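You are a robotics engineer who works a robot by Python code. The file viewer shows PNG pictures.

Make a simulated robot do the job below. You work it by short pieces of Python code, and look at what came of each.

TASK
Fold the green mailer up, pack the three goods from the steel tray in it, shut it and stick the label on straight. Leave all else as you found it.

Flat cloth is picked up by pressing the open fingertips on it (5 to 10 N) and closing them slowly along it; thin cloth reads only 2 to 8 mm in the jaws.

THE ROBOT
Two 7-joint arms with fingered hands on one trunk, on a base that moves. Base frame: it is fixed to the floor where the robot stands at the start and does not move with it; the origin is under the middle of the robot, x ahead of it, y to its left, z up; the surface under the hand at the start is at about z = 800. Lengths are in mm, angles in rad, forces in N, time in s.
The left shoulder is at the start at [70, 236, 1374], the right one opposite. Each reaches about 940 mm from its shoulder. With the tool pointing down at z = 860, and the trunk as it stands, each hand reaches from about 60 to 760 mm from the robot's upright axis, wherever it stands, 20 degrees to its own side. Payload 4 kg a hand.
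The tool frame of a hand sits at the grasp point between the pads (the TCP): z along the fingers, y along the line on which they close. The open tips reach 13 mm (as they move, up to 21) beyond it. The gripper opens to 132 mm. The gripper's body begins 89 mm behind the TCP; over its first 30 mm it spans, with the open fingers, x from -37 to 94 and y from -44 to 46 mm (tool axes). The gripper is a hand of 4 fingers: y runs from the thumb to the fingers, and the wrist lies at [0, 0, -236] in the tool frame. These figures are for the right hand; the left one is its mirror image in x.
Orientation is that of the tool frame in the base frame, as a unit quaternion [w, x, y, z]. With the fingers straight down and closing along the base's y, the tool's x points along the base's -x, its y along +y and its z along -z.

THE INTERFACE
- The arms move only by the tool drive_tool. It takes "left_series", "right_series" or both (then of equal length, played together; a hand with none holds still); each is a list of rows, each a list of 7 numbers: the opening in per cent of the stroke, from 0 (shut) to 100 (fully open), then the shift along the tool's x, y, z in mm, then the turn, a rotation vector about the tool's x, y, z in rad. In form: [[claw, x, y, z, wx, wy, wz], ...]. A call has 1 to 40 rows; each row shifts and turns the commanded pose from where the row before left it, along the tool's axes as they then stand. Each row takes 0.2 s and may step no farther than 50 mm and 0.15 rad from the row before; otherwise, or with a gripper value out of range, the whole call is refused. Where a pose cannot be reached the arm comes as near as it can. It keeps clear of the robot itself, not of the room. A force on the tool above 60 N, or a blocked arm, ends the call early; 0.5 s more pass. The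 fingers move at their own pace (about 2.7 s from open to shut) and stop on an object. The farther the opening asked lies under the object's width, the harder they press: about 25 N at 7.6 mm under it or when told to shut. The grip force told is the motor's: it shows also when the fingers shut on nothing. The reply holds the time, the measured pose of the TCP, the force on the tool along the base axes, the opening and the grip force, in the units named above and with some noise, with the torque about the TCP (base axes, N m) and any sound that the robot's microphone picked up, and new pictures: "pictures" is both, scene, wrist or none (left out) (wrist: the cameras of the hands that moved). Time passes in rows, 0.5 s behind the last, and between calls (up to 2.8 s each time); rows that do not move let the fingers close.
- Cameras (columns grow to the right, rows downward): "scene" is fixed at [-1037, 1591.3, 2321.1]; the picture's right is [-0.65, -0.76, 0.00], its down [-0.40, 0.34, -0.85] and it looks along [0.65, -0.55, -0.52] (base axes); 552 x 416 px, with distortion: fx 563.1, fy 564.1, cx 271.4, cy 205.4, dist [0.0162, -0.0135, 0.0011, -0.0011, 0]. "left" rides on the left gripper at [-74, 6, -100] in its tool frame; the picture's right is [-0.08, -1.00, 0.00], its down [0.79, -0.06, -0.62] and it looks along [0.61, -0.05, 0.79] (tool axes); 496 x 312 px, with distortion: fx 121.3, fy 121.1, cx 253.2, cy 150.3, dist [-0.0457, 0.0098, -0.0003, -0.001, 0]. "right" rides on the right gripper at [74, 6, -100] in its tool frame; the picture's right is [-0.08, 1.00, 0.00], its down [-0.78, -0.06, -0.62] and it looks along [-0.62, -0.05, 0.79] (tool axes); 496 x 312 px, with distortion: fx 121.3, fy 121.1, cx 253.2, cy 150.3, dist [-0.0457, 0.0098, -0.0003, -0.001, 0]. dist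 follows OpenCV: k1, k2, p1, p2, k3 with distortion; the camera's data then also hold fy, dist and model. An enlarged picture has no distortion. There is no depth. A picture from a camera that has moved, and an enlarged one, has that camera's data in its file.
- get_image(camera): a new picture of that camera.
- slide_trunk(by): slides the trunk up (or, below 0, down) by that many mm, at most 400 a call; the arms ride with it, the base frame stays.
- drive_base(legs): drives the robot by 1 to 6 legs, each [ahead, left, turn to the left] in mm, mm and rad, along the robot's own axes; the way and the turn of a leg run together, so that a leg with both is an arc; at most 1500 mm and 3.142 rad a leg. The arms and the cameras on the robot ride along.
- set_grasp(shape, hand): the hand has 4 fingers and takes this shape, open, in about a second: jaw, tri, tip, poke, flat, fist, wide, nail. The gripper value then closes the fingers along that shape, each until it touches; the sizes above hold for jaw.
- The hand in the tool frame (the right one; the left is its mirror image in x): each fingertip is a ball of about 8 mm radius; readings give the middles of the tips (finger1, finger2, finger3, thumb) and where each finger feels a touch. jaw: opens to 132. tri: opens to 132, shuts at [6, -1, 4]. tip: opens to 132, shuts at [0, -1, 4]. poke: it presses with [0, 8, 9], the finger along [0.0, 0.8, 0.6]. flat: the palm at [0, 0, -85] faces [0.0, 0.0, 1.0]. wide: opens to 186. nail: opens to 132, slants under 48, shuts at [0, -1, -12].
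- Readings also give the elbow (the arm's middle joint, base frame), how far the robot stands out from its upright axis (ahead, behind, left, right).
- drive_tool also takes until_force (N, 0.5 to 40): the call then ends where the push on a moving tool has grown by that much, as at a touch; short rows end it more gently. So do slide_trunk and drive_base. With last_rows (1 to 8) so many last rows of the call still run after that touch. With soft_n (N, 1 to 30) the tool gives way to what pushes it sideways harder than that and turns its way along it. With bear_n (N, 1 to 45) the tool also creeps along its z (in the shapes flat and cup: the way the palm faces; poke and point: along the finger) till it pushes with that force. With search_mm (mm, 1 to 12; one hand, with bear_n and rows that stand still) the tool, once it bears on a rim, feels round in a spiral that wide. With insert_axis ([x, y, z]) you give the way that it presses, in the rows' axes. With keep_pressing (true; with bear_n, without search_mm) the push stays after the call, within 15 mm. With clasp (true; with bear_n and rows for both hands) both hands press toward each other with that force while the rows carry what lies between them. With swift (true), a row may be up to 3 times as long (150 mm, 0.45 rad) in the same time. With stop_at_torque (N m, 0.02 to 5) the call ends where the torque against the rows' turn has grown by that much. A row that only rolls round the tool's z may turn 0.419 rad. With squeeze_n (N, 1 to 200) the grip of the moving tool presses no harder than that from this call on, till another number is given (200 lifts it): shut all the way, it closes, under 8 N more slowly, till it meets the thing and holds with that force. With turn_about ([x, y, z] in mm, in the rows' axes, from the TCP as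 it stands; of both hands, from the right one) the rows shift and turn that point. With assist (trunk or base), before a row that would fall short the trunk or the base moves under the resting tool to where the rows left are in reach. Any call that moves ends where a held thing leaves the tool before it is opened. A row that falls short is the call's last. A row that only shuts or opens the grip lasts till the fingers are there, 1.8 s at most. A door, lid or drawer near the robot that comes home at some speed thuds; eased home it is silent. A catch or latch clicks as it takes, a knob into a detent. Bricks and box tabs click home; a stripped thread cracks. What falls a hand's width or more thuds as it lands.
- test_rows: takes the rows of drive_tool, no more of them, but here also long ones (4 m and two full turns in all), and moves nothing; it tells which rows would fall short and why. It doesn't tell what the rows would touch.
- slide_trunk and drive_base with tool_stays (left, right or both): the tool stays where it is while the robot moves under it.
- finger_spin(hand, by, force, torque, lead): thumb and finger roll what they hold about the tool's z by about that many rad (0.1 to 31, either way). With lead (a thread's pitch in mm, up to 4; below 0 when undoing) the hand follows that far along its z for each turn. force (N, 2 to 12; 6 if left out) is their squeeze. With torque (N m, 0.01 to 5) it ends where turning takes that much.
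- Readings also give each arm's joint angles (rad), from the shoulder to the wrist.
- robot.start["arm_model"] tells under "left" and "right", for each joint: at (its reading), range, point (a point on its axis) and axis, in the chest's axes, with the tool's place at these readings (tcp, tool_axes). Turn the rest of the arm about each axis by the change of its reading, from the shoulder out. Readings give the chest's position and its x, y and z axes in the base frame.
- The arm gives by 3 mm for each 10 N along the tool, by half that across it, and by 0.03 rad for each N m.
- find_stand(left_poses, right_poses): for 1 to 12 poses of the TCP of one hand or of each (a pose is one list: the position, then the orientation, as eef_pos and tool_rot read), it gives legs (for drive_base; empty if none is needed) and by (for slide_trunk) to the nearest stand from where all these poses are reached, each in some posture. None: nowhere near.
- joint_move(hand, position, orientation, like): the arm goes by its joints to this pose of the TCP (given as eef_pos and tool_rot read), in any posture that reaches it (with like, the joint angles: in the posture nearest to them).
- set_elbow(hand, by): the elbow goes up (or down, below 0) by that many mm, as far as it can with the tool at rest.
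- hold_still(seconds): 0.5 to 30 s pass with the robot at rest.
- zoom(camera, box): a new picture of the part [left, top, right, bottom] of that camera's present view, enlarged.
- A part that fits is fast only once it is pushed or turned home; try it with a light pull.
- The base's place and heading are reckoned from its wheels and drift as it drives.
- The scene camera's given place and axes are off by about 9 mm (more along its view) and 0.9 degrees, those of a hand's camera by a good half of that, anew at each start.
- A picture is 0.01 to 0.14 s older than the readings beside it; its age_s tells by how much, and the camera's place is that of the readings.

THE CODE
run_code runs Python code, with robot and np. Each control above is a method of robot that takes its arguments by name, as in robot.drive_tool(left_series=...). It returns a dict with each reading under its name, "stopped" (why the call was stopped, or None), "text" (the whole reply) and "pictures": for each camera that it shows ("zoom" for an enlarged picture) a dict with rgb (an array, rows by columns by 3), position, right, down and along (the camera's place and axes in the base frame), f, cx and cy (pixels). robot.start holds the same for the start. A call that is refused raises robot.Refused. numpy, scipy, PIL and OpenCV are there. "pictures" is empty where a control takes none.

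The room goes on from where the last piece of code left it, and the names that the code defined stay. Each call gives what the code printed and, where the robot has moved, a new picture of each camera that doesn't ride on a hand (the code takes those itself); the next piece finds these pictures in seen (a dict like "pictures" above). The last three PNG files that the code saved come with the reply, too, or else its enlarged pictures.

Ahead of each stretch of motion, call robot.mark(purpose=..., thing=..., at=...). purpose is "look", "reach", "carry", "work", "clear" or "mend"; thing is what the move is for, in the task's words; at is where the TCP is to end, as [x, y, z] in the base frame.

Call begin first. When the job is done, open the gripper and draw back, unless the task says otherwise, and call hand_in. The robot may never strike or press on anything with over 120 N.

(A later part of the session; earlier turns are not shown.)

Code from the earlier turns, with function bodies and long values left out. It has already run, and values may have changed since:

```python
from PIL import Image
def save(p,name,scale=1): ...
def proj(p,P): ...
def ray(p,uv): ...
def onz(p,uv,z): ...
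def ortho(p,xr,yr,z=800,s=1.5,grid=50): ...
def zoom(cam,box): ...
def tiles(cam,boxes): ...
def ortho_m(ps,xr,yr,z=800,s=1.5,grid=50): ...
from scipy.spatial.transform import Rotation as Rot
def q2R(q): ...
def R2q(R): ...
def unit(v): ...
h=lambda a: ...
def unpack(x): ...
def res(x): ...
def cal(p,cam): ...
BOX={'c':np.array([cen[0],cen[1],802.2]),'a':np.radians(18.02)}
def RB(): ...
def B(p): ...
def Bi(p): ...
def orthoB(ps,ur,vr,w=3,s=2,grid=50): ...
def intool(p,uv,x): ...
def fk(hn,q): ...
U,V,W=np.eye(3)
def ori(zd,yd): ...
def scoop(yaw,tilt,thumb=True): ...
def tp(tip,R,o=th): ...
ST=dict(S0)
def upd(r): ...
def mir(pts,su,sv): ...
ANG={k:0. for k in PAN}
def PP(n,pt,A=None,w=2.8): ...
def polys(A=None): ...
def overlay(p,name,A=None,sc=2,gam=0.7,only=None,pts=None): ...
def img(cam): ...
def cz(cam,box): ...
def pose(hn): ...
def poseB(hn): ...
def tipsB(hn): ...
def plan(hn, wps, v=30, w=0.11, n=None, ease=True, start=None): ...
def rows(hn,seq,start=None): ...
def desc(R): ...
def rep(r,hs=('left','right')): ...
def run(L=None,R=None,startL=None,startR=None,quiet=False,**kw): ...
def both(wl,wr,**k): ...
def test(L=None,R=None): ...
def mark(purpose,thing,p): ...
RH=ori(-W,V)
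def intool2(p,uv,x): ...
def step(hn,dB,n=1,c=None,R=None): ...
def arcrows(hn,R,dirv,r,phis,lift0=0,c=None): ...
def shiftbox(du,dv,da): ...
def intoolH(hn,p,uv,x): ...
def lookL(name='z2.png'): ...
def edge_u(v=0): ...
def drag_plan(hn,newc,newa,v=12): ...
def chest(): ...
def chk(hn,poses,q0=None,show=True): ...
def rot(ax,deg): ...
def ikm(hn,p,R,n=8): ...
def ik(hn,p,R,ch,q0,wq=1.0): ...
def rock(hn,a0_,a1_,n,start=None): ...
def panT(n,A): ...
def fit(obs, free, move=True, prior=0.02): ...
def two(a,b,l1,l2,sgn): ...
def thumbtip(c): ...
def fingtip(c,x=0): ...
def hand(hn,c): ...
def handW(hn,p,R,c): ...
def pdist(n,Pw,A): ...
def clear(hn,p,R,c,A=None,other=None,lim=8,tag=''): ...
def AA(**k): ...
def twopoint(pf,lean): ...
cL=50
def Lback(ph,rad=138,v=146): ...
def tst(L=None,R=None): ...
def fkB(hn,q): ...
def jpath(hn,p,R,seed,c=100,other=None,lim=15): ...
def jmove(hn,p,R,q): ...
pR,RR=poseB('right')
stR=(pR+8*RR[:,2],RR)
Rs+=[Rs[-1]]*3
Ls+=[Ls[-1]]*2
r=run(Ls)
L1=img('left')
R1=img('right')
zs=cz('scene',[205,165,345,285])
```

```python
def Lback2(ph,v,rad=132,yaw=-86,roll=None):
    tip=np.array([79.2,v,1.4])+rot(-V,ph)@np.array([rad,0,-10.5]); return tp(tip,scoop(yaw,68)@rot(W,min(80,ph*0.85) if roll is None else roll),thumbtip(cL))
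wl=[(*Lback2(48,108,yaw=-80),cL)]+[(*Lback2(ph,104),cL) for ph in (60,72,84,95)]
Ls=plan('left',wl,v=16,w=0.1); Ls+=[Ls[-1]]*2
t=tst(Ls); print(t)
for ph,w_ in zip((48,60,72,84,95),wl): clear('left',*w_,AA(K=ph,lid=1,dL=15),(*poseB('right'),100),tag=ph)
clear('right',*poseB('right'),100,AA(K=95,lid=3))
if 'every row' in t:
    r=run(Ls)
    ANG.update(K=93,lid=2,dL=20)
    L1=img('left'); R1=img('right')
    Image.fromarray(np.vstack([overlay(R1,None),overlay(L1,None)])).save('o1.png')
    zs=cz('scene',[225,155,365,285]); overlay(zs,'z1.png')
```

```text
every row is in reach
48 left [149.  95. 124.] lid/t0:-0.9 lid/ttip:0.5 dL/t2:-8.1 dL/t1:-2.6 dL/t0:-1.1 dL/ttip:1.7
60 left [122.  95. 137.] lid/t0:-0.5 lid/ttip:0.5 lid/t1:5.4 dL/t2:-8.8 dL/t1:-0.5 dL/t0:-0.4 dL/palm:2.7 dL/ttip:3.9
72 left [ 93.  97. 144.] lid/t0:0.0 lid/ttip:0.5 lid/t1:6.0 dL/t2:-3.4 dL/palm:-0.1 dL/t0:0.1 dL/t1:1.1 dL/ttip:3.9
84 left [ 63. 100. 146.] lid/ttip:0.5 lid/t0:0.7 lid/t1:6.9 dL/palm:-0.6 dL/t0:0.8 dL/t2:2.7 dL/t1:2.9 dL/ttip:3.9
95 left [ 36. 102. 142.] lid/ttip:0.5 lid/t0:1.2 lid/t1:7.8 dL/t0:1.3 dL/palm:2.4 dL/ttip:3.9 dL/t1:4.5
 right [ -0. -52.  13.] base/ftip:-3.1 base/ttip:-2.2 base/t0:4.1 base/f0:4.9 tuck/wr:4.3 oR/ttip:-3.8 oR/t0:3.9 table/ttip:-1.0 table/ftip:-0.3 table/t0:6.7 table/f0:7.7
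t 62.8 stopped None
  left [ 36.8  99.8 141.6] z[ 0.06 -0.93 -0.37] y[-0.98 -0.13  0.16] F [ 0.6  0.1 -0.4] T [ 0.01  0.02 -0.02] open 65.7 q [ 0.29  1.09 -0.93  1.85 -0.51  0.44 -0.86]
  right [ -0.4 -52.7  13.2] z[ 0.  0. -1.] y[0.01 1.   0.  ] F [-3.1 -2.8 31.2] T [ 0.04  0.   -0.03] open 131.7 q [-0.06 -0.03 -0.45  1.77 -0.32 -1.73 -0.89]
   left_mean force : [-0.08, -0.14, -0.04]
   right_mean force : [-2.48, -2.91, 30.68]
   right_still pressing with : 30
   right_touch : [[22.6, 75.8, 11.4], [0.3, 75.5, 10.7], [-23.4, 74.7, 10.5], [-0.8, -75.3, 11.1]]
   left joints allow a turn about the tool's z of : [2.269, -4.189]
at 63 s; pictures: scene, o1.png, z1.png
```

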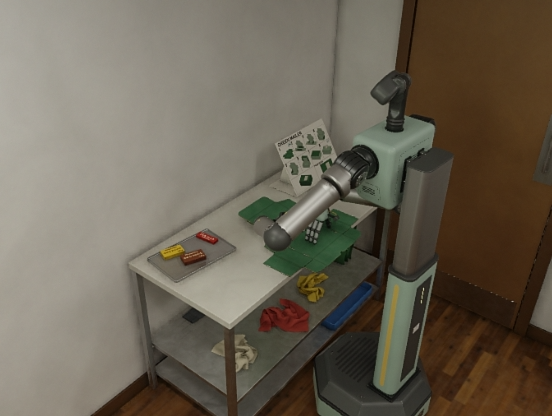

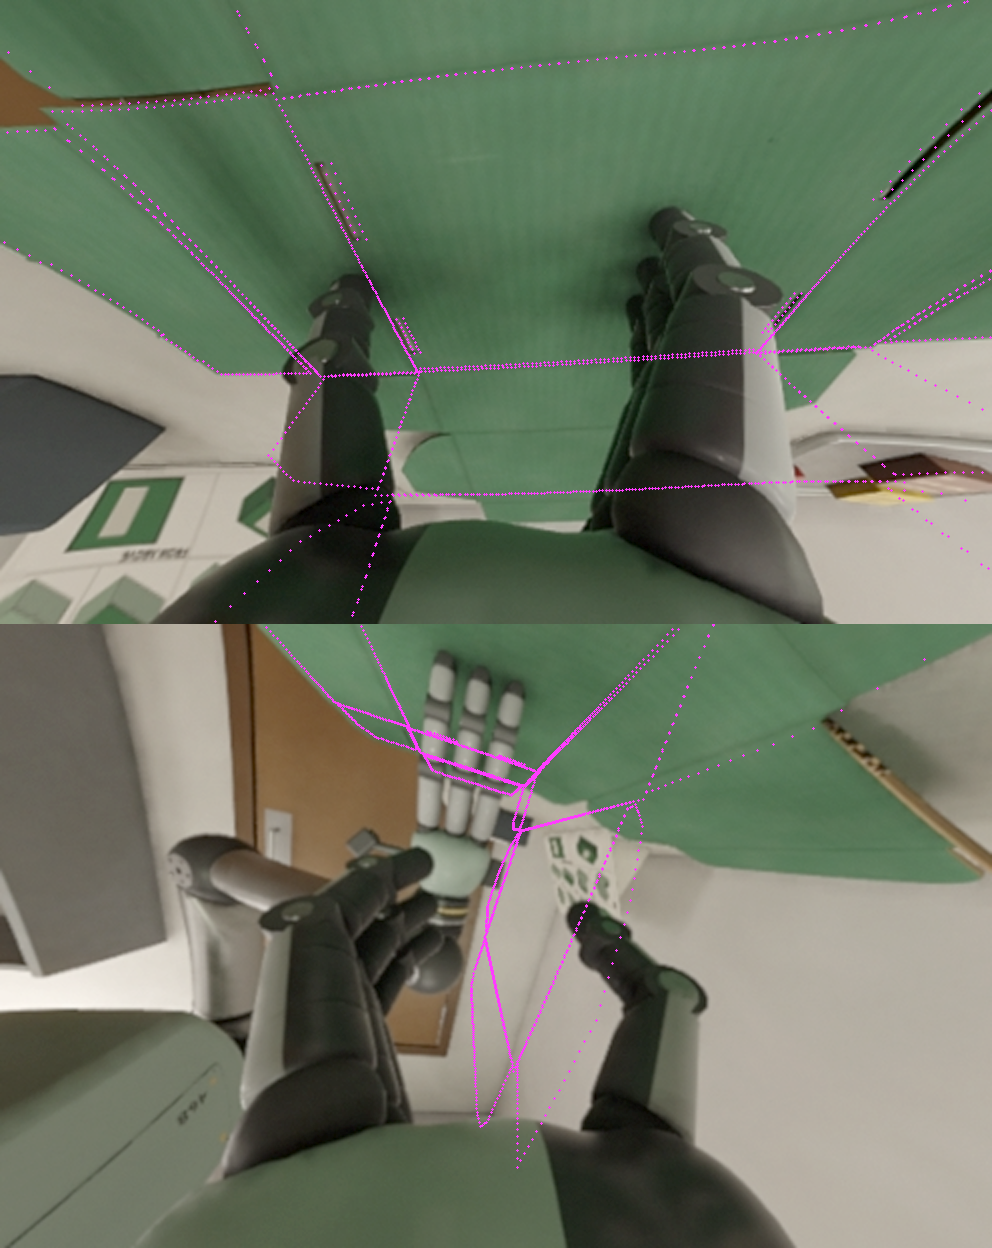

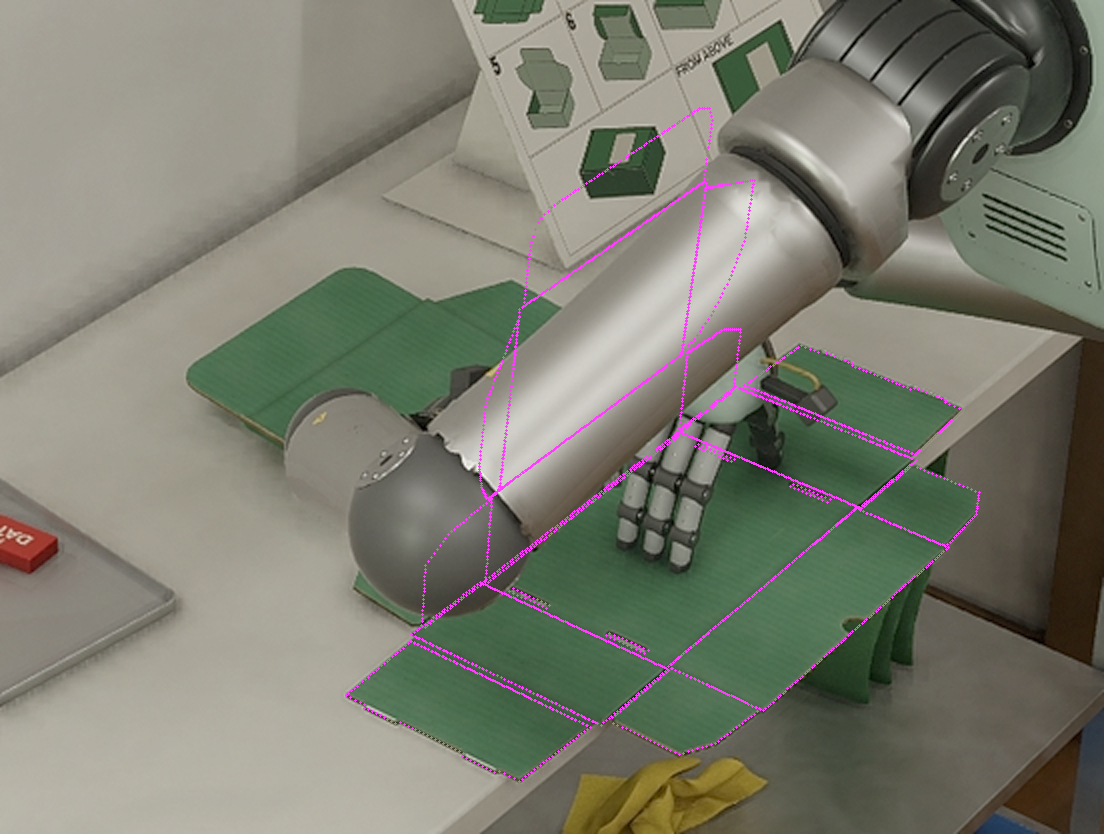

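```python
ANG.update(K=12,lid=0,dL=45)
keep=dict(c=BOX['c'].copy(),a=BOX['a'])
fit([(zs,(428,297),'lid',(312,-112.5)),(zs,(511,281),'dR',(280,-181)),(zs,(243,412),'lid',(312,112.5)),(zs,(353,585),'eKL',(139,195)),(L1,(822,717-624),'lid',(160,112.5)),(L1,(588,802-624),'K',(157.5,-121))],['K','lid'],move=False)
zl=cz('left',[330,0,496,160]); L1=img('left')
Image.fromarray(np.vstack([overlay(zl,None),overlay(L1,None)])).save('o1.png')
zs=cz('scene',[240,195,300,245]); overlay(zs,'z1.png')
```

```text
{'K': np.float64(11.1), 'lid': np.float64(-3.2)} move [] res [ 1.1 -0.1  2.6 -1.4 -0.1  7.1  0.6  0.7  2.5  1.3 -1.  -0.6]
at 63 s; pictures: o1.png, z1.png
```

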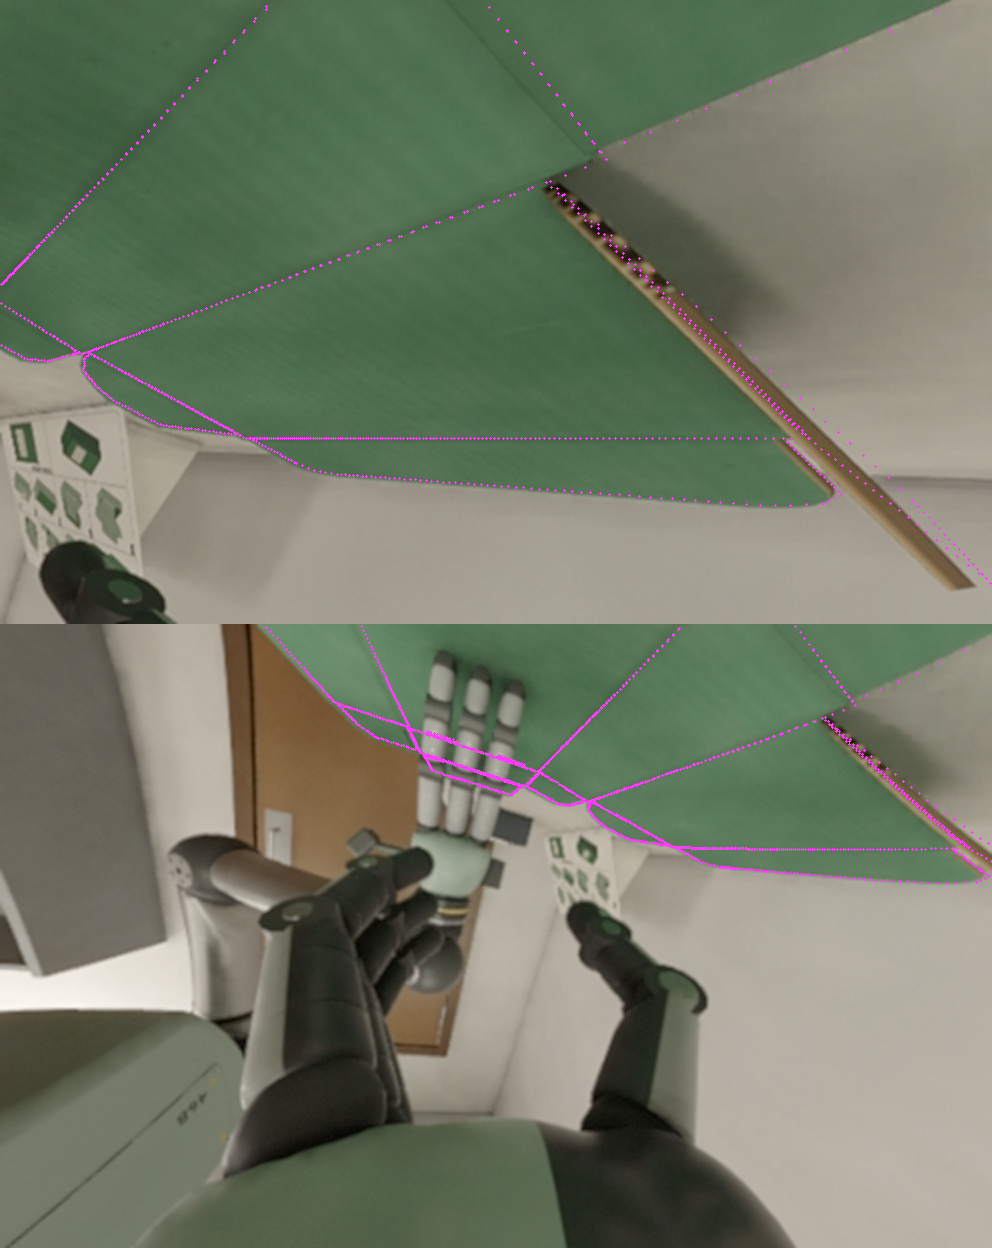

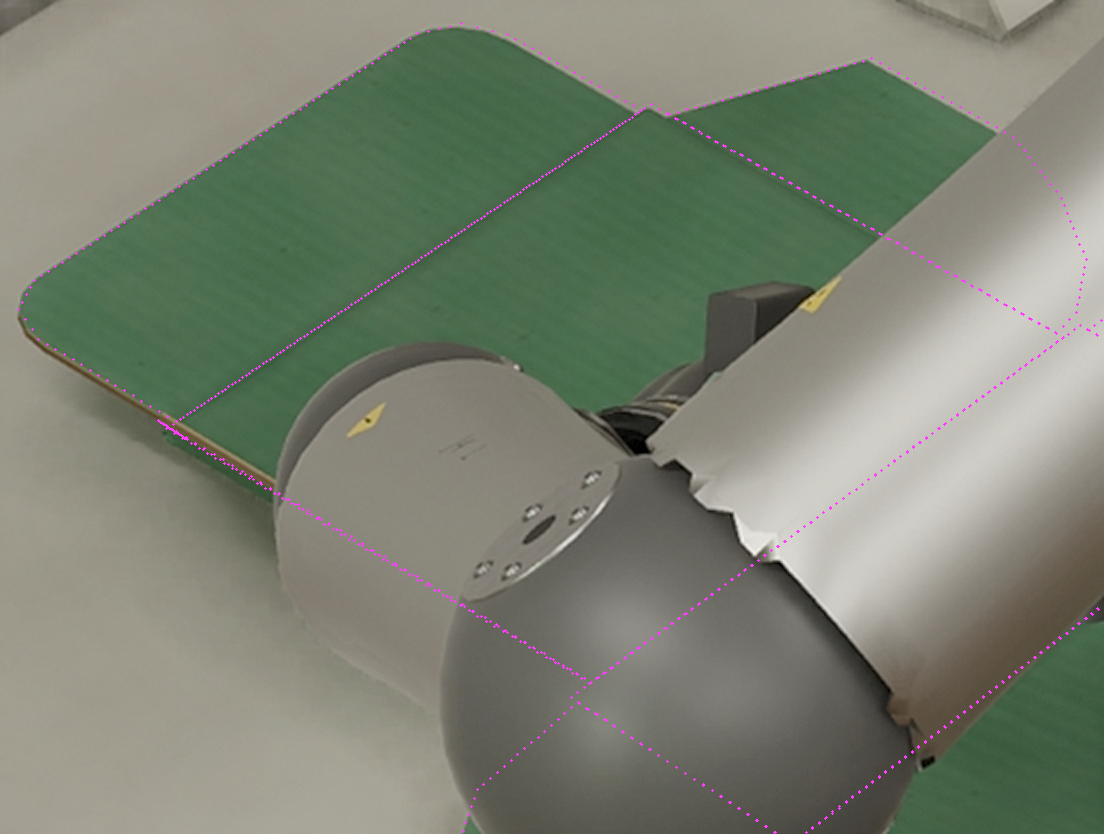

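```python
ANG.update(dL=52)
def leanR(lean,F=24,base=None):
    p0,R0_=base; f=p0+R0_@fingtip(100,23); t=p0+R0_@thumbtip(100); ax=f-t; ax[2]=0; ax=unit(ax)
    Q=Rot.from_rotvec(-ax*np.radians(lean)).as_matrix(); roll=np.cross(-ax*np.radians(lean),W*8)
    m=(f+t)/2; p=m+roll+Q@(p0-m); R=Q@R0_
    Ft=R.T@(-W*F); return p,R,R@(Ft*np.array([.25,.25,.33]))
baseR=poseB('right'); pl,Rl,off=leanR(47,base=baseR); print(pl,desc(Rl),off)
chk('right',[leanR(a,base=baseR)[:2] for a in (15,30,47)])
print(tst(R=[(*leanR(a,base=baseR)[:2],100) for a in np.linspace(6,47,8)]))
def Lb3(ph,v=88,rad=128,yaw=-86):
    tip=np.array([79.2,v,1.4])+rot(-V,ph)@np.array([rad,0,-10.5]); return tp(tip,scoop(yaw,68)@rot(W,np.interp(ph,[15,90,135],[0,68,100])),thumbtip(cL))
Rin=scoop(-86,66)
app=[((110,190,135),scoop(-84,68)@rot(W,35),cL),(*tp((200,200,50),Rin,thumbtip(cL)),cL),(*tp((207,140,14),Rin,thumbtip(cL)),cL),(*tp((207,104,13),Rin,thumbtip(cL)),cL),(*Lb3(18,92),cL)]
Ls=plan('left',app,v=28)
for s_ in Ls: clear('left',*s_,lim=6)
sw=[(*Lb3(ph),cL) for ph in (30,45,60,75,90,105,120,135)]
for ph,w_ in zip((30,45,60,75,90,105,120,135),sw): clear('left',*w_,AA(K=ph,lid=1),(pl,Rl,100),tag=ph,lim=6)
clear('right',pl,Rl,100,AA(K=133,lid=3))
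print(tst(plan('left',app+sw,v=28)))
```

```text
[-13.67 -54.65  20.18] z[ 0.73  0.11 -0.68] y[-0.04  0.99  0.11] [ 0.95  0.14 -6.88]
   [ -4. -53.  16.] 0.0 [-0.07  0.25 -0.68  1.91 -0.23 -1.46 -0.7 ] elbow [-346. -286.  231.] wrist [-65. -63. 244.]
   [ -8. -54.  18.] 0.0 [ 0.13  0.53 -1.24  1.98  0.49 -1.2  -0.83] elbow [-303. -374.  263.] wrist [-126.  -72.  222.]
   [-14. -55.  20.] 0.0 [-0.08  0.48 -1.24  1.92  0.88 -0.73 -1.2 ] elbow [-368. -354.  252.] wrist [-185.  -81.  180.]
every row is in reach
 left [ 39. 106. 142.] 
 left [ 43. 118. 141.] 
 left [ 51. 135. 141.] 
 left [ 59. 150. 141.] 
 left [ 68. 164. 140.] 
 left [ 78. 175. 139.] 
 left [ 88. 183. 138.] 
 left [ 99. 188. 136.] 
 left [111. 190. 135.] 
 left [125. 190. 132.] 
 left [144. 190. 126.] 
 left [163. 189. 118.] 
 left [180. 188. 109.] 
 left [194. 187.  99.] 
 left [201. 186.  90.] 
 left [205. 171.  75.] 
 left [207. 144.  59.] 
 left [208. 118.  54.] table/ttip:4.1 table/t0:5.9
 left [208.  92.  53.] lid/t0:-2.8 lid/ttip:-0.4 lid/t1:5.5 dL/t0:-2.4 dL/t1:2.7 dL/ttip:2.9 table/ttip:3.5 table/t0:5.3
 left [205.  82.  63.] lid/t0:-9.8 lid/ttip:-9.5 lid/t1:-4.1 dL/t1:-11.3 dL/t0:-8.4
 left [203.  79.  72.] lid/ttip:-3.2 lid/t0:-1.6 lid/t1:0.7 dL/t1:-9.9 dL/t0:-1.0 dL/t2:3.4
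30 left [186.  75.  96.] lid/t1:-7.3 lid/t0:-3.7 lid/ttip:0.5 dL/t1:-6.6 dL/t0:1.2
45 left [159.  76. 121.] lid/t1:-6.2 lid/t0:-2.9 lid/ttip:0.5 dL/t1:-5.5 dL/t0:1.9 dL/palm:2.8
60 left [125.  77. 138.] lid/t1:-4.4 lid/t0:-1.8 lid/ttip:0.5 dL/t1:-3.8 dL/palm:-2.7 dL/t0:2.8
75 left [ 88.  80. 147.] lid/t1:-2.3 lid/t0:-0.4 lid/ttip:0.5 dL/palm:-5.1 dL/t1:-1.6 dL/f2:3.9 dL/t0:4.0
90 left [ 51.  83. 146.] lid/t1:0.1 lid/ttip:0.5 lid/t0:0.8 dL/f2:-3.6 dL/palm:0.3 dL/t1:0.8 dL/t0:5.4
105 left [ 15.  85. 137.] lid/ttip:0.5 lid/t0:1.6 lid/t1:2.4 dL/f2:-10.5 dL/t1:3.1
120 left [-18.  88. 119.] lid/ttip:0.5 lid/t0:2.4 lid/t1:4.7 dL/f2:-8.0 dL/t1:5.4
135 left [-46.  91.  94.] lid/ttip:0.5 lid/t0:3.0 dL/f2:-5.3
 right [-14. -55.  20.] base/ftip:-2.8 base/ttip:-1.0 base/f0:2.2 base/t0:2.9 oR/ttip:-3.2 oR/t0:2.1 table/ttip:-0.4 table/ftip:0.0 table/t0:4.9 table/f0:5.0
every row is in reach
at 63 s; pictures: scene
```

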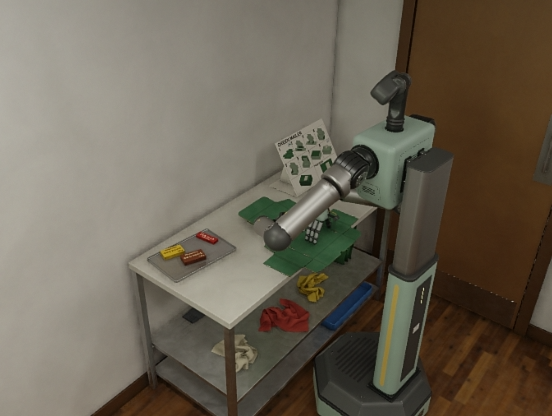

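```python
cL=68
def Lb3(ph,v=88,rad=143,yaw=-86):
    tip=np.array([79.2,v,1.4])+rot(-V,ph)@np.array([rad,0,-10.5]); return tp(tip,scoop(yaw,70)@rot(W,np.interp(ph,[15,90,135],[0,66,98])),thumbtip(cL))
Rin=scoop(-86,70)
app=[((120,185,135),scoop(-84,68)@rot(W,35),cL),(*tp((212,195,48),Rin,thumbtip(cL)),cL),(*tp((222,142,14),Rin,thumbtip(cL)),cL),(*tp((222,116,13),Rin,thumbtip(cL)),cL)]
ins=[(*tp((222,101,13),Rin,thumbtip(cL)),cL),(*Lb3(13,90),cL),(*Lb3(22,86),cL),(*Lb3(36,85),cL),(*Lb3(50,85),cL)]
L_a=plan('left',app,v=30); L_b=plan('left',ins,v=13,start=app[-1][:2],ease=False)
for s_ in L_a[-7:]+L_b[:2]: clear('left',*s_,lim=5)
for ph in (50,75,90,105,120,135): clear('left',*Lb3(ph),cL,AA(K=ph,lid=1),(pl,Rl,100),tag=ph,lim=5)
Ls=L_a+[(a,b,cL) for a,b,_ in L_b]; Ls+=[Ls[-1]]*2; t=tst(Ls); print(len(Ls),t)
if 'every row' in t:
    mark('mend','green mailer, back wall',Lb3(50)[0])
    r=run(Ls)
    ANG.update(K=52,lid=3)
    L1=img('left'); R1=img('right')
    Image.fromarray(np.vstack([overlay(R1,None),overlay(L1,None)])).save('o1.png')
```

```text
left [197. 182. 113.] 
 left [209. 181. 105.] 
 left [216. 176.  95.] 
 left [221. 153.  77.] 
 left [223. 126.  66.] table/ttip:4.4
 left [223. 109.  65.] table/ttip:3.6
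 left [223. 101.  65.] lid/ttip:2.2 lid/t0:4.2 dL/ttip:2.4 dL/t0:3.6 table/ttip:3.5
 left [223.  97.  65.] lid/ttip:-5.2 lid/t0:-4.7 dL/t0:-5.4 dL/ttip:-2.9 dL/t1:2.6
 left [223.  90.  65.] lid/t0:-3.9 lid/ttip:-1.0 lid/t1:3.8 dL/t0:-3.2 dL/t1:0.4 dL/ttip:3.2
50 left [152.  74. 149.] lid/t1:-8.3 lid/t0:-4.2 lid/ttip:0.7 dL/t1:-7.3 dL/t0:1.2
75 left [ 84.  77. 169.] lid/t1:-5.3 lid/t0:-2.3 lid/ttip:0.7 dL/t1:-4.4 dL/t0:2.7
90 left [ 40.  80. 166.] lid/t1:-3.1 lid/t0:-0.8 lid/ttip:0.7 dL/t1:-2.3 dL/t0:3.8
105 left [ -0.  83. 155.] lid/t1:-0.9 lid/t0:0.7 lid/ttip:0.7 dL/t1:-0.1 dL/f2:3.9
120 left [-38.  87. 134.] lid/ttip:0.7 lid/t1:1.4 lid/t0:1.4 dL/t1:2.1 dL/f2:4.9
135 left [-69.  90. 104.] lid/ttip:0.7 lid/t0:2.1 lid/t1:3.4 dL/f2:1.6 dL/t1:4.0
34 every row is in reach
t 70.0 stopped None
  left [153.1  71.5 146.6] z[ 0.07 -0.94 -0.33] y[-0.49 -0.32  0.81] F [-0.6  2.7 -7.3] T [-0.42 -0.16  0.23] open 90.2 q [ 0.51  0.8  -0.84  1.46 -0.8   0.5  -0.1 ]
  right [  0.9 -54.2  12.6] z[ 0.    0.01 -1.  ] y[0.01 1.   0.01] F [-1.5 -3.7 27.8] T [ 0.18  0.11 -0.26] open 130.7 q [-0.07 -0.03 -0.44  1.77 -0.32 -1.73 -0.89]
   left_mean force : [-0.35, 1.62, -6.77]
   left_touch : [None, None, None, [-3.5, -50.2, -22.1]]
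   right_mean force : [-1.23, -3.51, 29.47]
   right_still pressing with : 30
   right_touch : [[23.0, 76.2, 10.8], [-0.1, 76.4, 10.9], [-23.5, 73.4, 10.8], [0.3, -79.7, 10.3]]
   left joints allow a turn about the tool's z of : [3.665, -3.316]
at 70 s; pictures: scene, o1.png
```

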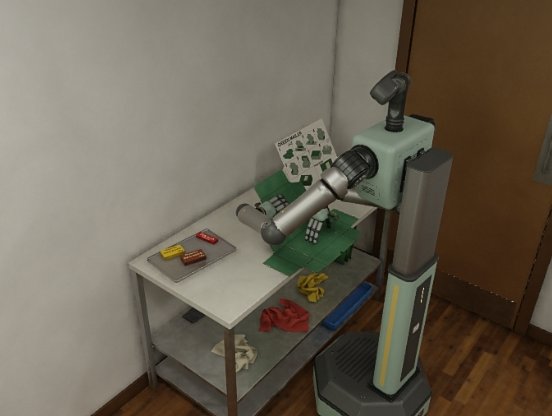

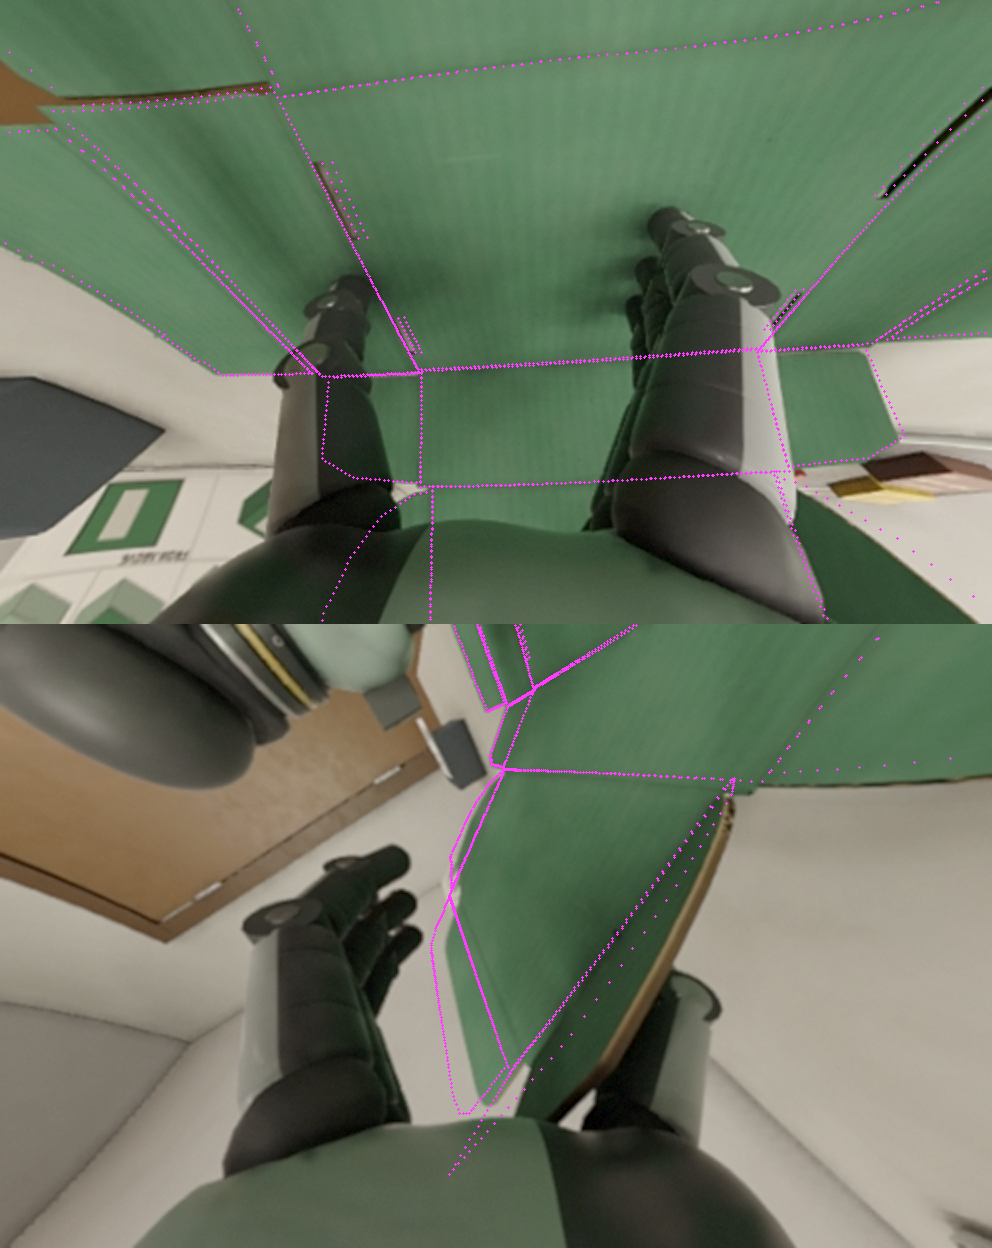

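```python
shiftbox(-1.0,0,0)
Ls=plan('left',[(*Lb3(52,97),cL),(*Lb3(63,98),cL),(*Lb3(75,98),cL),(*Lb3(86,97),cL)],v=16); Ls+=[Ls[-1]]*2
mark('work','green mailer, back wall',Lb3(86,97)[0])
r=run(Ls)
def momK(hn='left',hp=(79.2,0,1.4)):
    p,_=poseB(hn); F=np.array(ST.get(hn+'_mean force',ST[hn+'_wrist_force']))@RB(); T=np.array(ST[hn+'_ft_torque'])@RB()*1000
    return (T+np.cross(p-np.array(hp),F)).round()
print(momK())
ANG.update(K=86,lid=3,dL=40)
L1=img('left'); overlay(L1,'o1.png')
zs=cz('scene',[225,155,365,285]); overlay(zs,'z1.png')
```

```text
t 72.6 stopped None
  left [ 52.   89.1 170.3] z[ 0.06 -0.93 -0.36] y[-0.88 -0.22  0.43] F [ 1.6 -0.4  0.5] T [-0.01 -0.02 -0.01] open 89.5 q [ 0.29  1.06 -0.83  1.88 -0.58  0.42 -0.52]
  right [  2.  -54.1  12.9] z[ 0.  0. -1.] y[0.01 1.   0.  ] F [-0.5 -3.8 29.3] T [ 0.05  0.14 -0.15] open 131.8 q [-0.06 -0.03 -0.45  1.77 -0.32 -1.73 -0.89]
   left_mean force : [1.69, -0.1, -0.59]
   left_touch : [None, None, None, [-3.9, -48.2, -1.8]]
   right_mean force : [-0.92, -2.72, 29.95]
   right_still pressing with : 30
   right_touch : [[22.9, 77.6, 11.2], [0.2, 74.2, 11.1], [-22.3, 74.0, 11.5], [0.3, -75.1, 10.5]]
   left joints allow a turn about the tool's z of : [2.618, -3.665]
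[   9.  242. -143.]
at 73 s; pictures: scene, o1.png, z1.png
```

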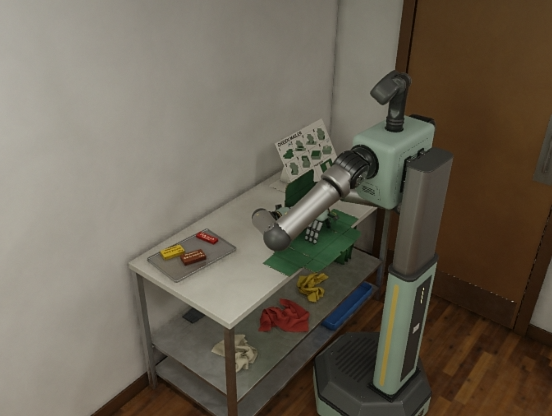

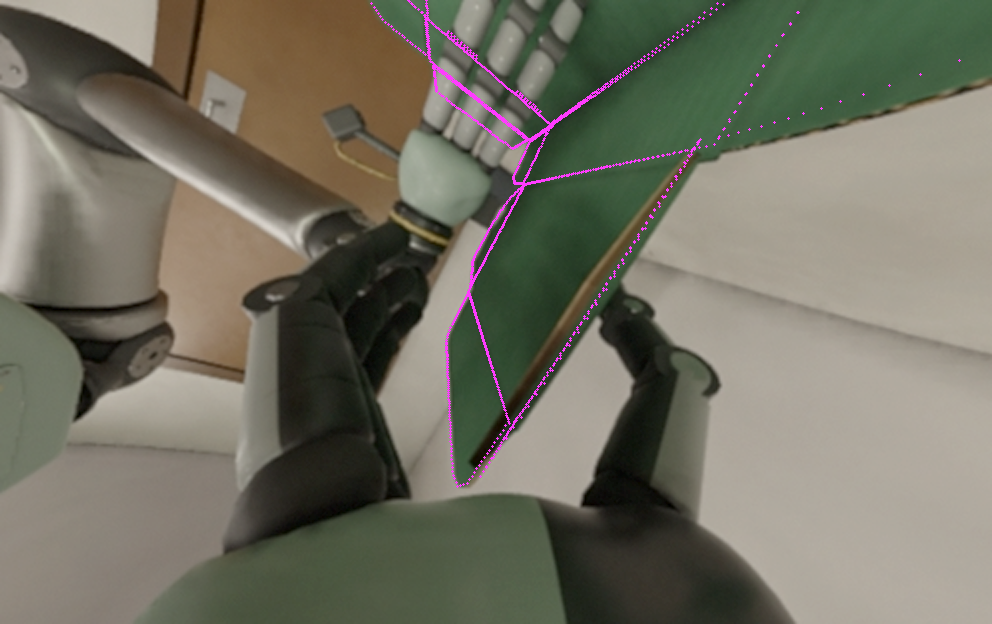

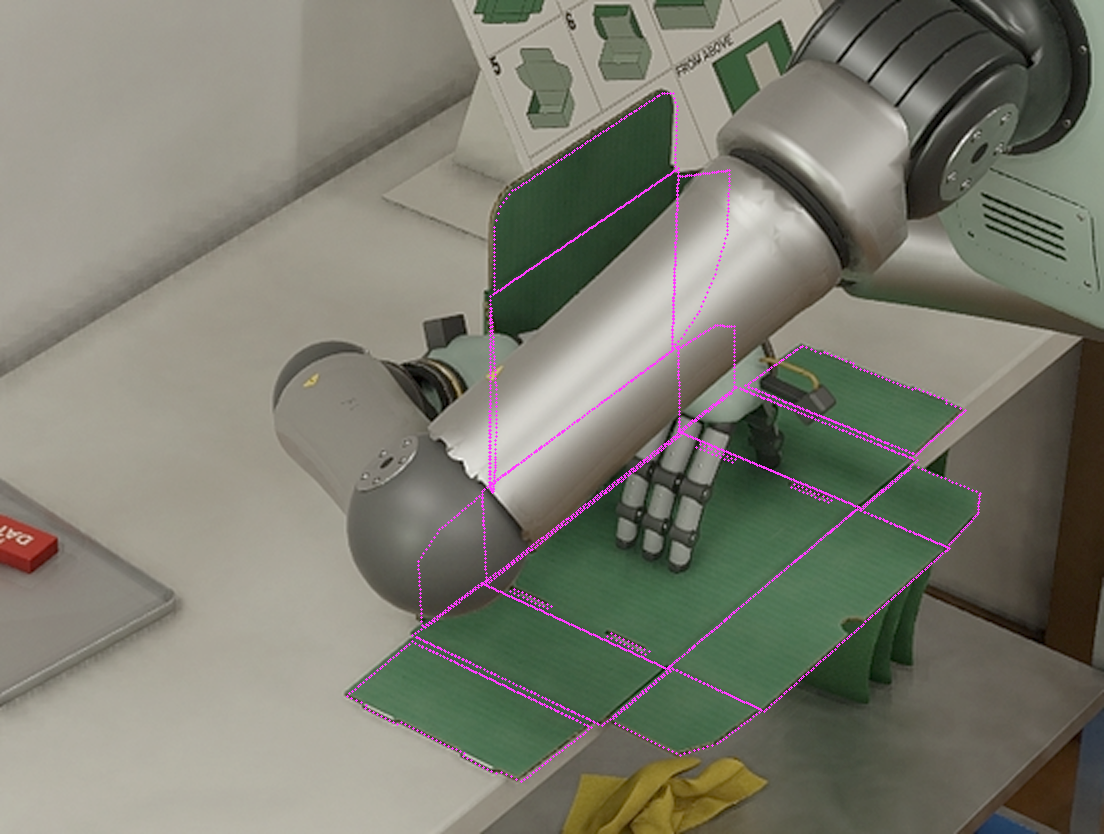

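```python
baseR=poseB('right'); stR=(baseR[0]+10*baseR[1][:,2],baseR[1])
Rs=[]
for a,F in zip((3,9,16,23,30,37,43,47),(27,24,22,20,20,20,20,20)):
    p,R,off=leanR(a,F,baseR); Rs.append((p+off,R,100))
Rs+=[Rs[-1]]*2
mark('work','green mailer, hold its floor down',Rs[-1][0])
r=run(R=Rs,startR=stR); print(tipsB('right'),momK())
L1=img('left'); overlay(L1,'o1.png')
zs=cz('scene',[225,155,365,285]); overlay(zs,'z1.png')
```

```text
t 75.1 stopped None
  left [ 52.   89.3 170.7] z[ 0.06 -0.93 -0.35] y[-0.88 -0.22  0.43] F [ 0.8 -0.2 -0.2] T [ 0.01 -0.02 -0.02] open 89.3 q [ 0.29  1.07 -0.83  1.88 -0.58  0.42 -0.52]
  right [-13.  -54.8  21. ] z[ 0.73  0.09 -0.68] y[-0.04  0.99  0.09] F [-0.5  0.2 32.2] T [-0.86  0.01 -0.33] open 131.1 q [ 0.46  0.5  -1.94  1.88  1.25 -0.98 -0.93]
   left_mean force : [1.17, 0.33, -0.06]
   left_touch : [None, None, None, [-4.2, -46.9, -1.2]]
   right_mean force : [-0.13, 0.09, 32.1]
   right_touch : [[28.3, 80.7, 10.3], None, None, [5.6, -82.5, 11.3]]
   right joints allow a turn about the tool's z of : [4.712, -2.618]
[[ -28.37   21.24    8.9 ]
 [ -11.82   18.95   24.79]
 [   4.21   18.36   41.69]
 [  -7.2  -127.91   11.86]] [ -13.  182. -131.]
at 75 s; pictures: scene, o1.png, z1.png
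```

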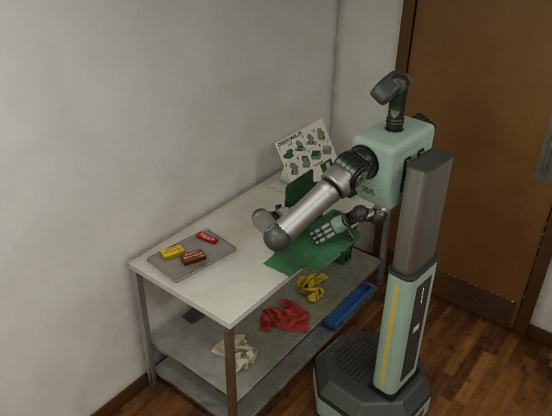

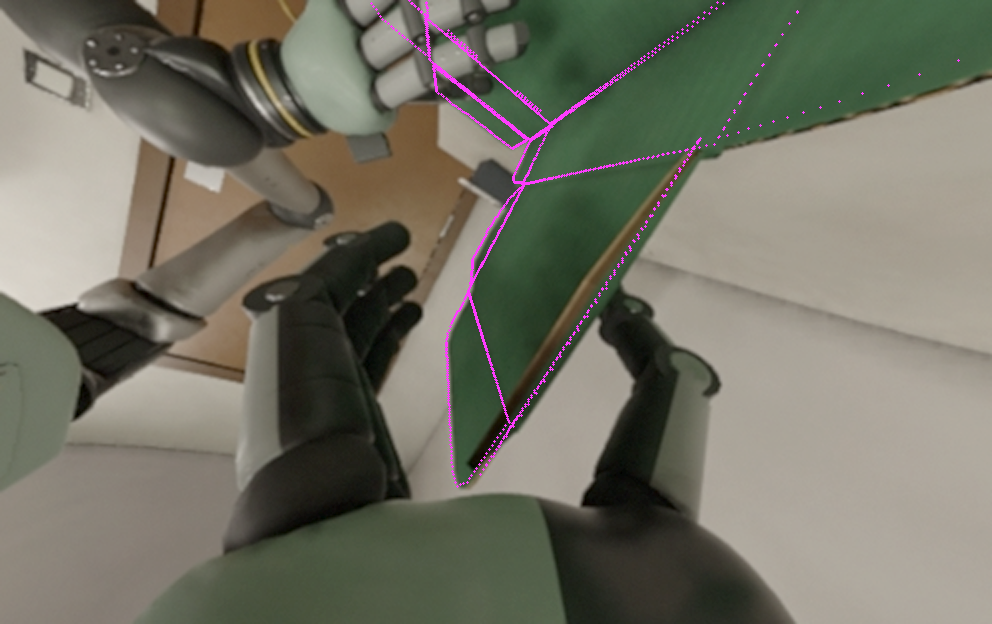

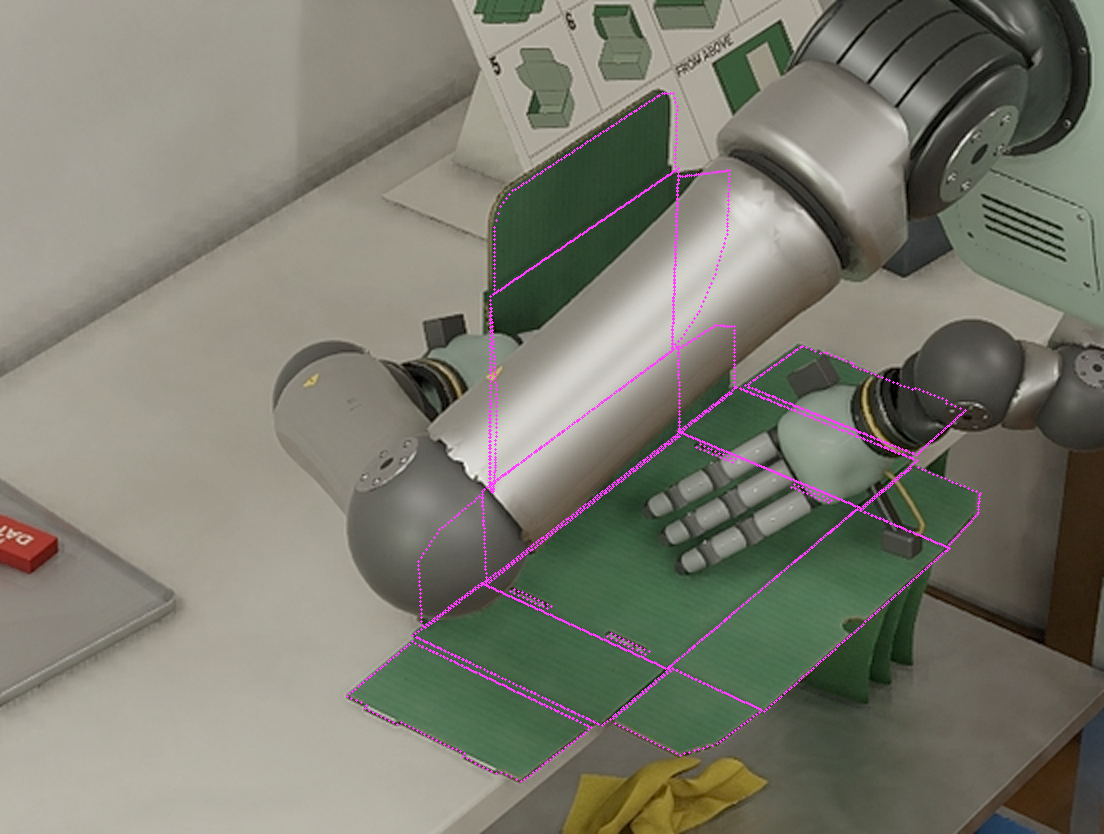

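```python
_hand=hand
def hand(hn,c):
    n,P_,r=_hand(hn,c); sx=1 if hn=='right' else -1
    return n+['box','box'],np.vstack([P_,[[-sx*44,8,-112],[-sx*44,8,-138]]]),np.r_[r,14,14]
clear('right',*poseB('right'),100,AA(K=130,lid=3),lim=12)
Ls=plan('left',[(*Lb3(ph,96),cL) for ph in (97,108,119,129)],v=18); Ls+=[Ls[-1]]*2
mark('work','green mailer, back wall',Lb3(129,96)[0])
r=run(Ls); print(momK())
for i in range(2):
    r=upd(robot.hold_still(seconds=2)); print(momK(),ST['left_mean force'])
ANG.update(K=129,lid=3,dL=45)
L1=img('left'); overlay(L1,'o1.png')
zs=cz('scene',[245,165,385,295]); overlay(zs,'z1.png')
```

```text
right [-13. -55.  21.] base/ftip:-3.4 base/ttip:1.0 base/f0:1.7 base/t0:5.1 base/f1:10.5 lid/box:6.2 oR/ttip:-1.0 oR/t0:4.3 table/ftip:-0.6 table/ttip:1.8 table/f0:4.5 table/t0:7.1
t 77.5 stopped None
  left [-58.7  95.3 118.2] z[ 0.06 -0.94 -0.34] y[-1.   -0.04 -0.06] F [ 0.9  0.  -0.3] T [ 0.01 -0.03 -0.03] open 89.5 q [ 0.05  1.16 -0.96  1.98 -0.32  0.41 -1.22]
  right [-12.  -54.2  21.6] z[ 0.73  0.1  -0.68] y[-0.04  0.99  0.1 ] F [ 1.   2.9 29.8] T [-0.71 -0.   -0.18] open 131.6 q [ 0.46  0.51 -1.94  1.89  1.24 -0.97 -0.92]
   left_mean force : [1.46, 0.04, 0.03]
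   left_touch : [None, None, None, [-5.0, -48.3, 5.0]]
   right_mean force : [-0.57, 2.45, 29.58]
   right_touch : [[27.7, 78.7, 11.5], None, None, [5.6, -85.1, 10.4]]
   left joints allow a turn about the tool's z of : [1.745, -4.363]
[  47.  138. -131.]
[ 21. 139. -78.] [1.0, 0.15, 0.15]
[ 55. 143. -55.] [0.7, 0.13, 0.45]
at 82 s; pictures: scene, o1.png, z1.png
```

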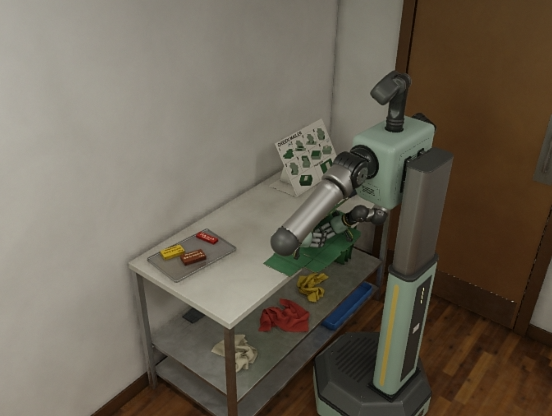

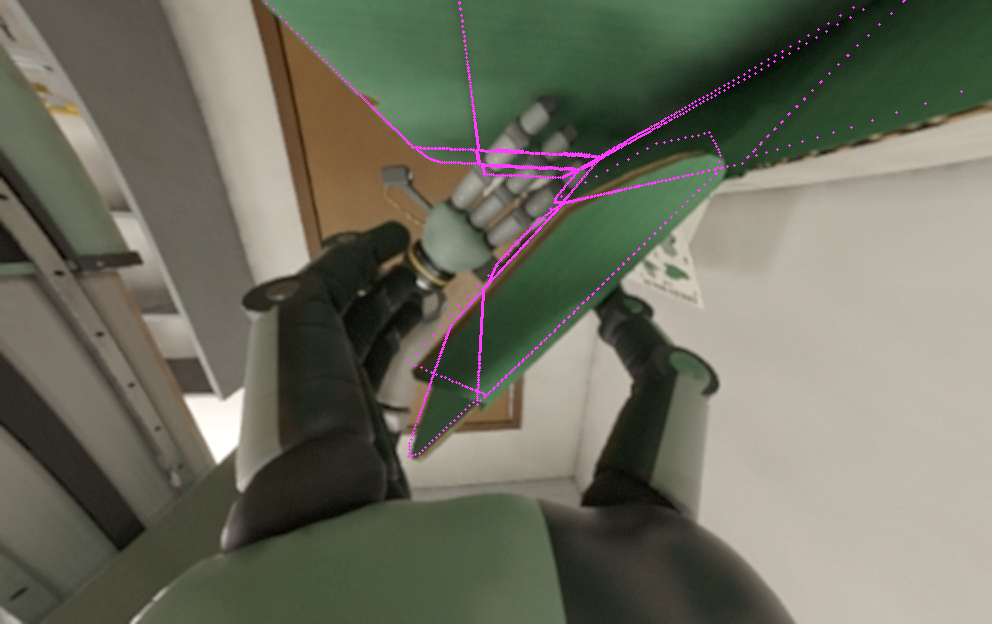

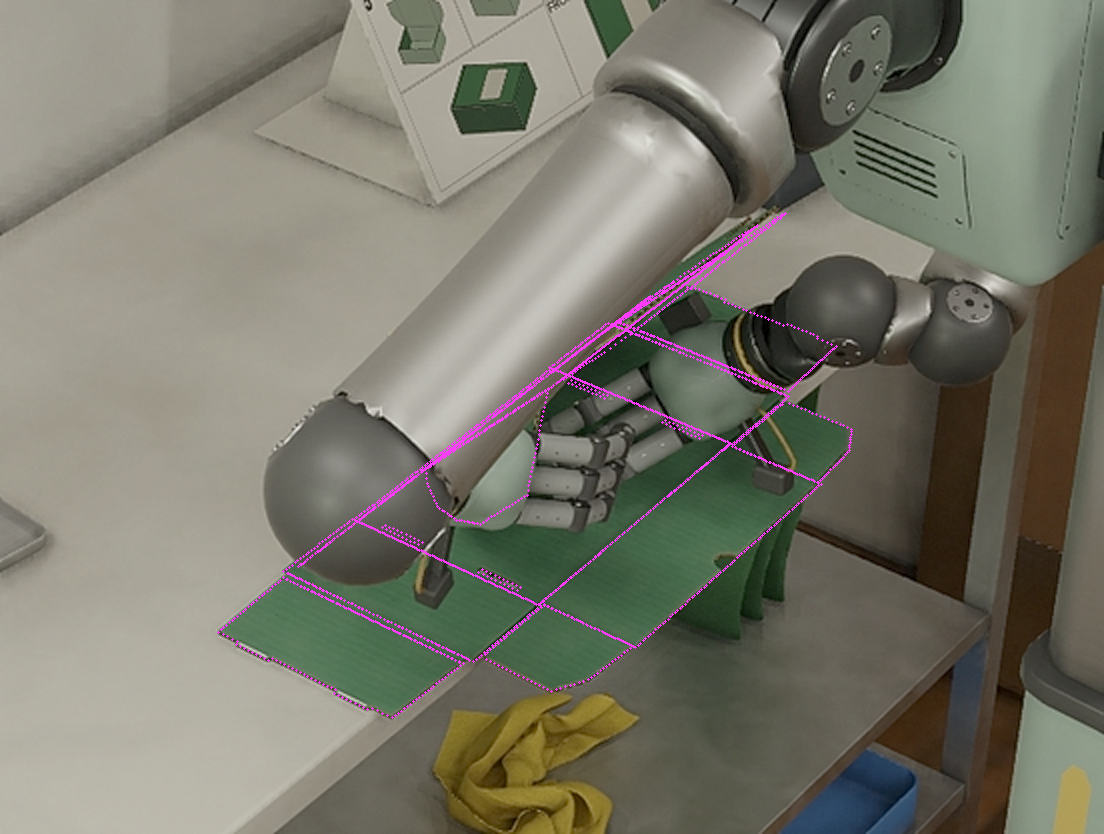

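```python
Ls=plan('left',[(*Lb3(ph,97),cL) for ph in (117,105,92)],v=18); Ls+=[Ls[-1]]*2
r=run(Ls); print(momK())
ANG.update(K=92,lid=0,dL=40)
L1=img('left'); overlay(L1,'o1.png')
zs=cz('scene',[225,155,365,285]); overlay(zs,'z1.png')
```

```text
t 83.7 stopped None
  left [ 37.6  90.6 165.4] z[ 0.07 -0.94 -0.34] y[-0.91 -0.2   0.36] F [1.3 0.3 0.5] T [-0.02 -0.03  0.01] open 89.7 q [ 0.23  1.09 -0.83  1.91 -0.53  0.42 -0.61]
  right [-12.1 -54.2  21.6] z[ 0.73  0.1  -0.68] y[-0.05  0.99  0.1 ] F [ 0.   1.9 29.5] T [-0.69 -0.02 -0.04] open 131.4 q [ 0.46  0.51 -1.94  1.89  1.23 -0.97 -0.91]
   left_mean force : [0.63, 0.24, -0.71]
   left_touch : [None, None, None, [-4.2, -46.9, 1.2]]
   right_mean force : [-0.26, 2.22, 29.85]
   right_touch : [[27.9, 79.1, 10.7], None, None, [5.4, -83.8, 10.5]]
   left joints allow a turn about the tool's z of : [2.443, -3.84]
[-97.  52. -55.]
at 84 s; pictures: scene, o1.png, z1.png
```

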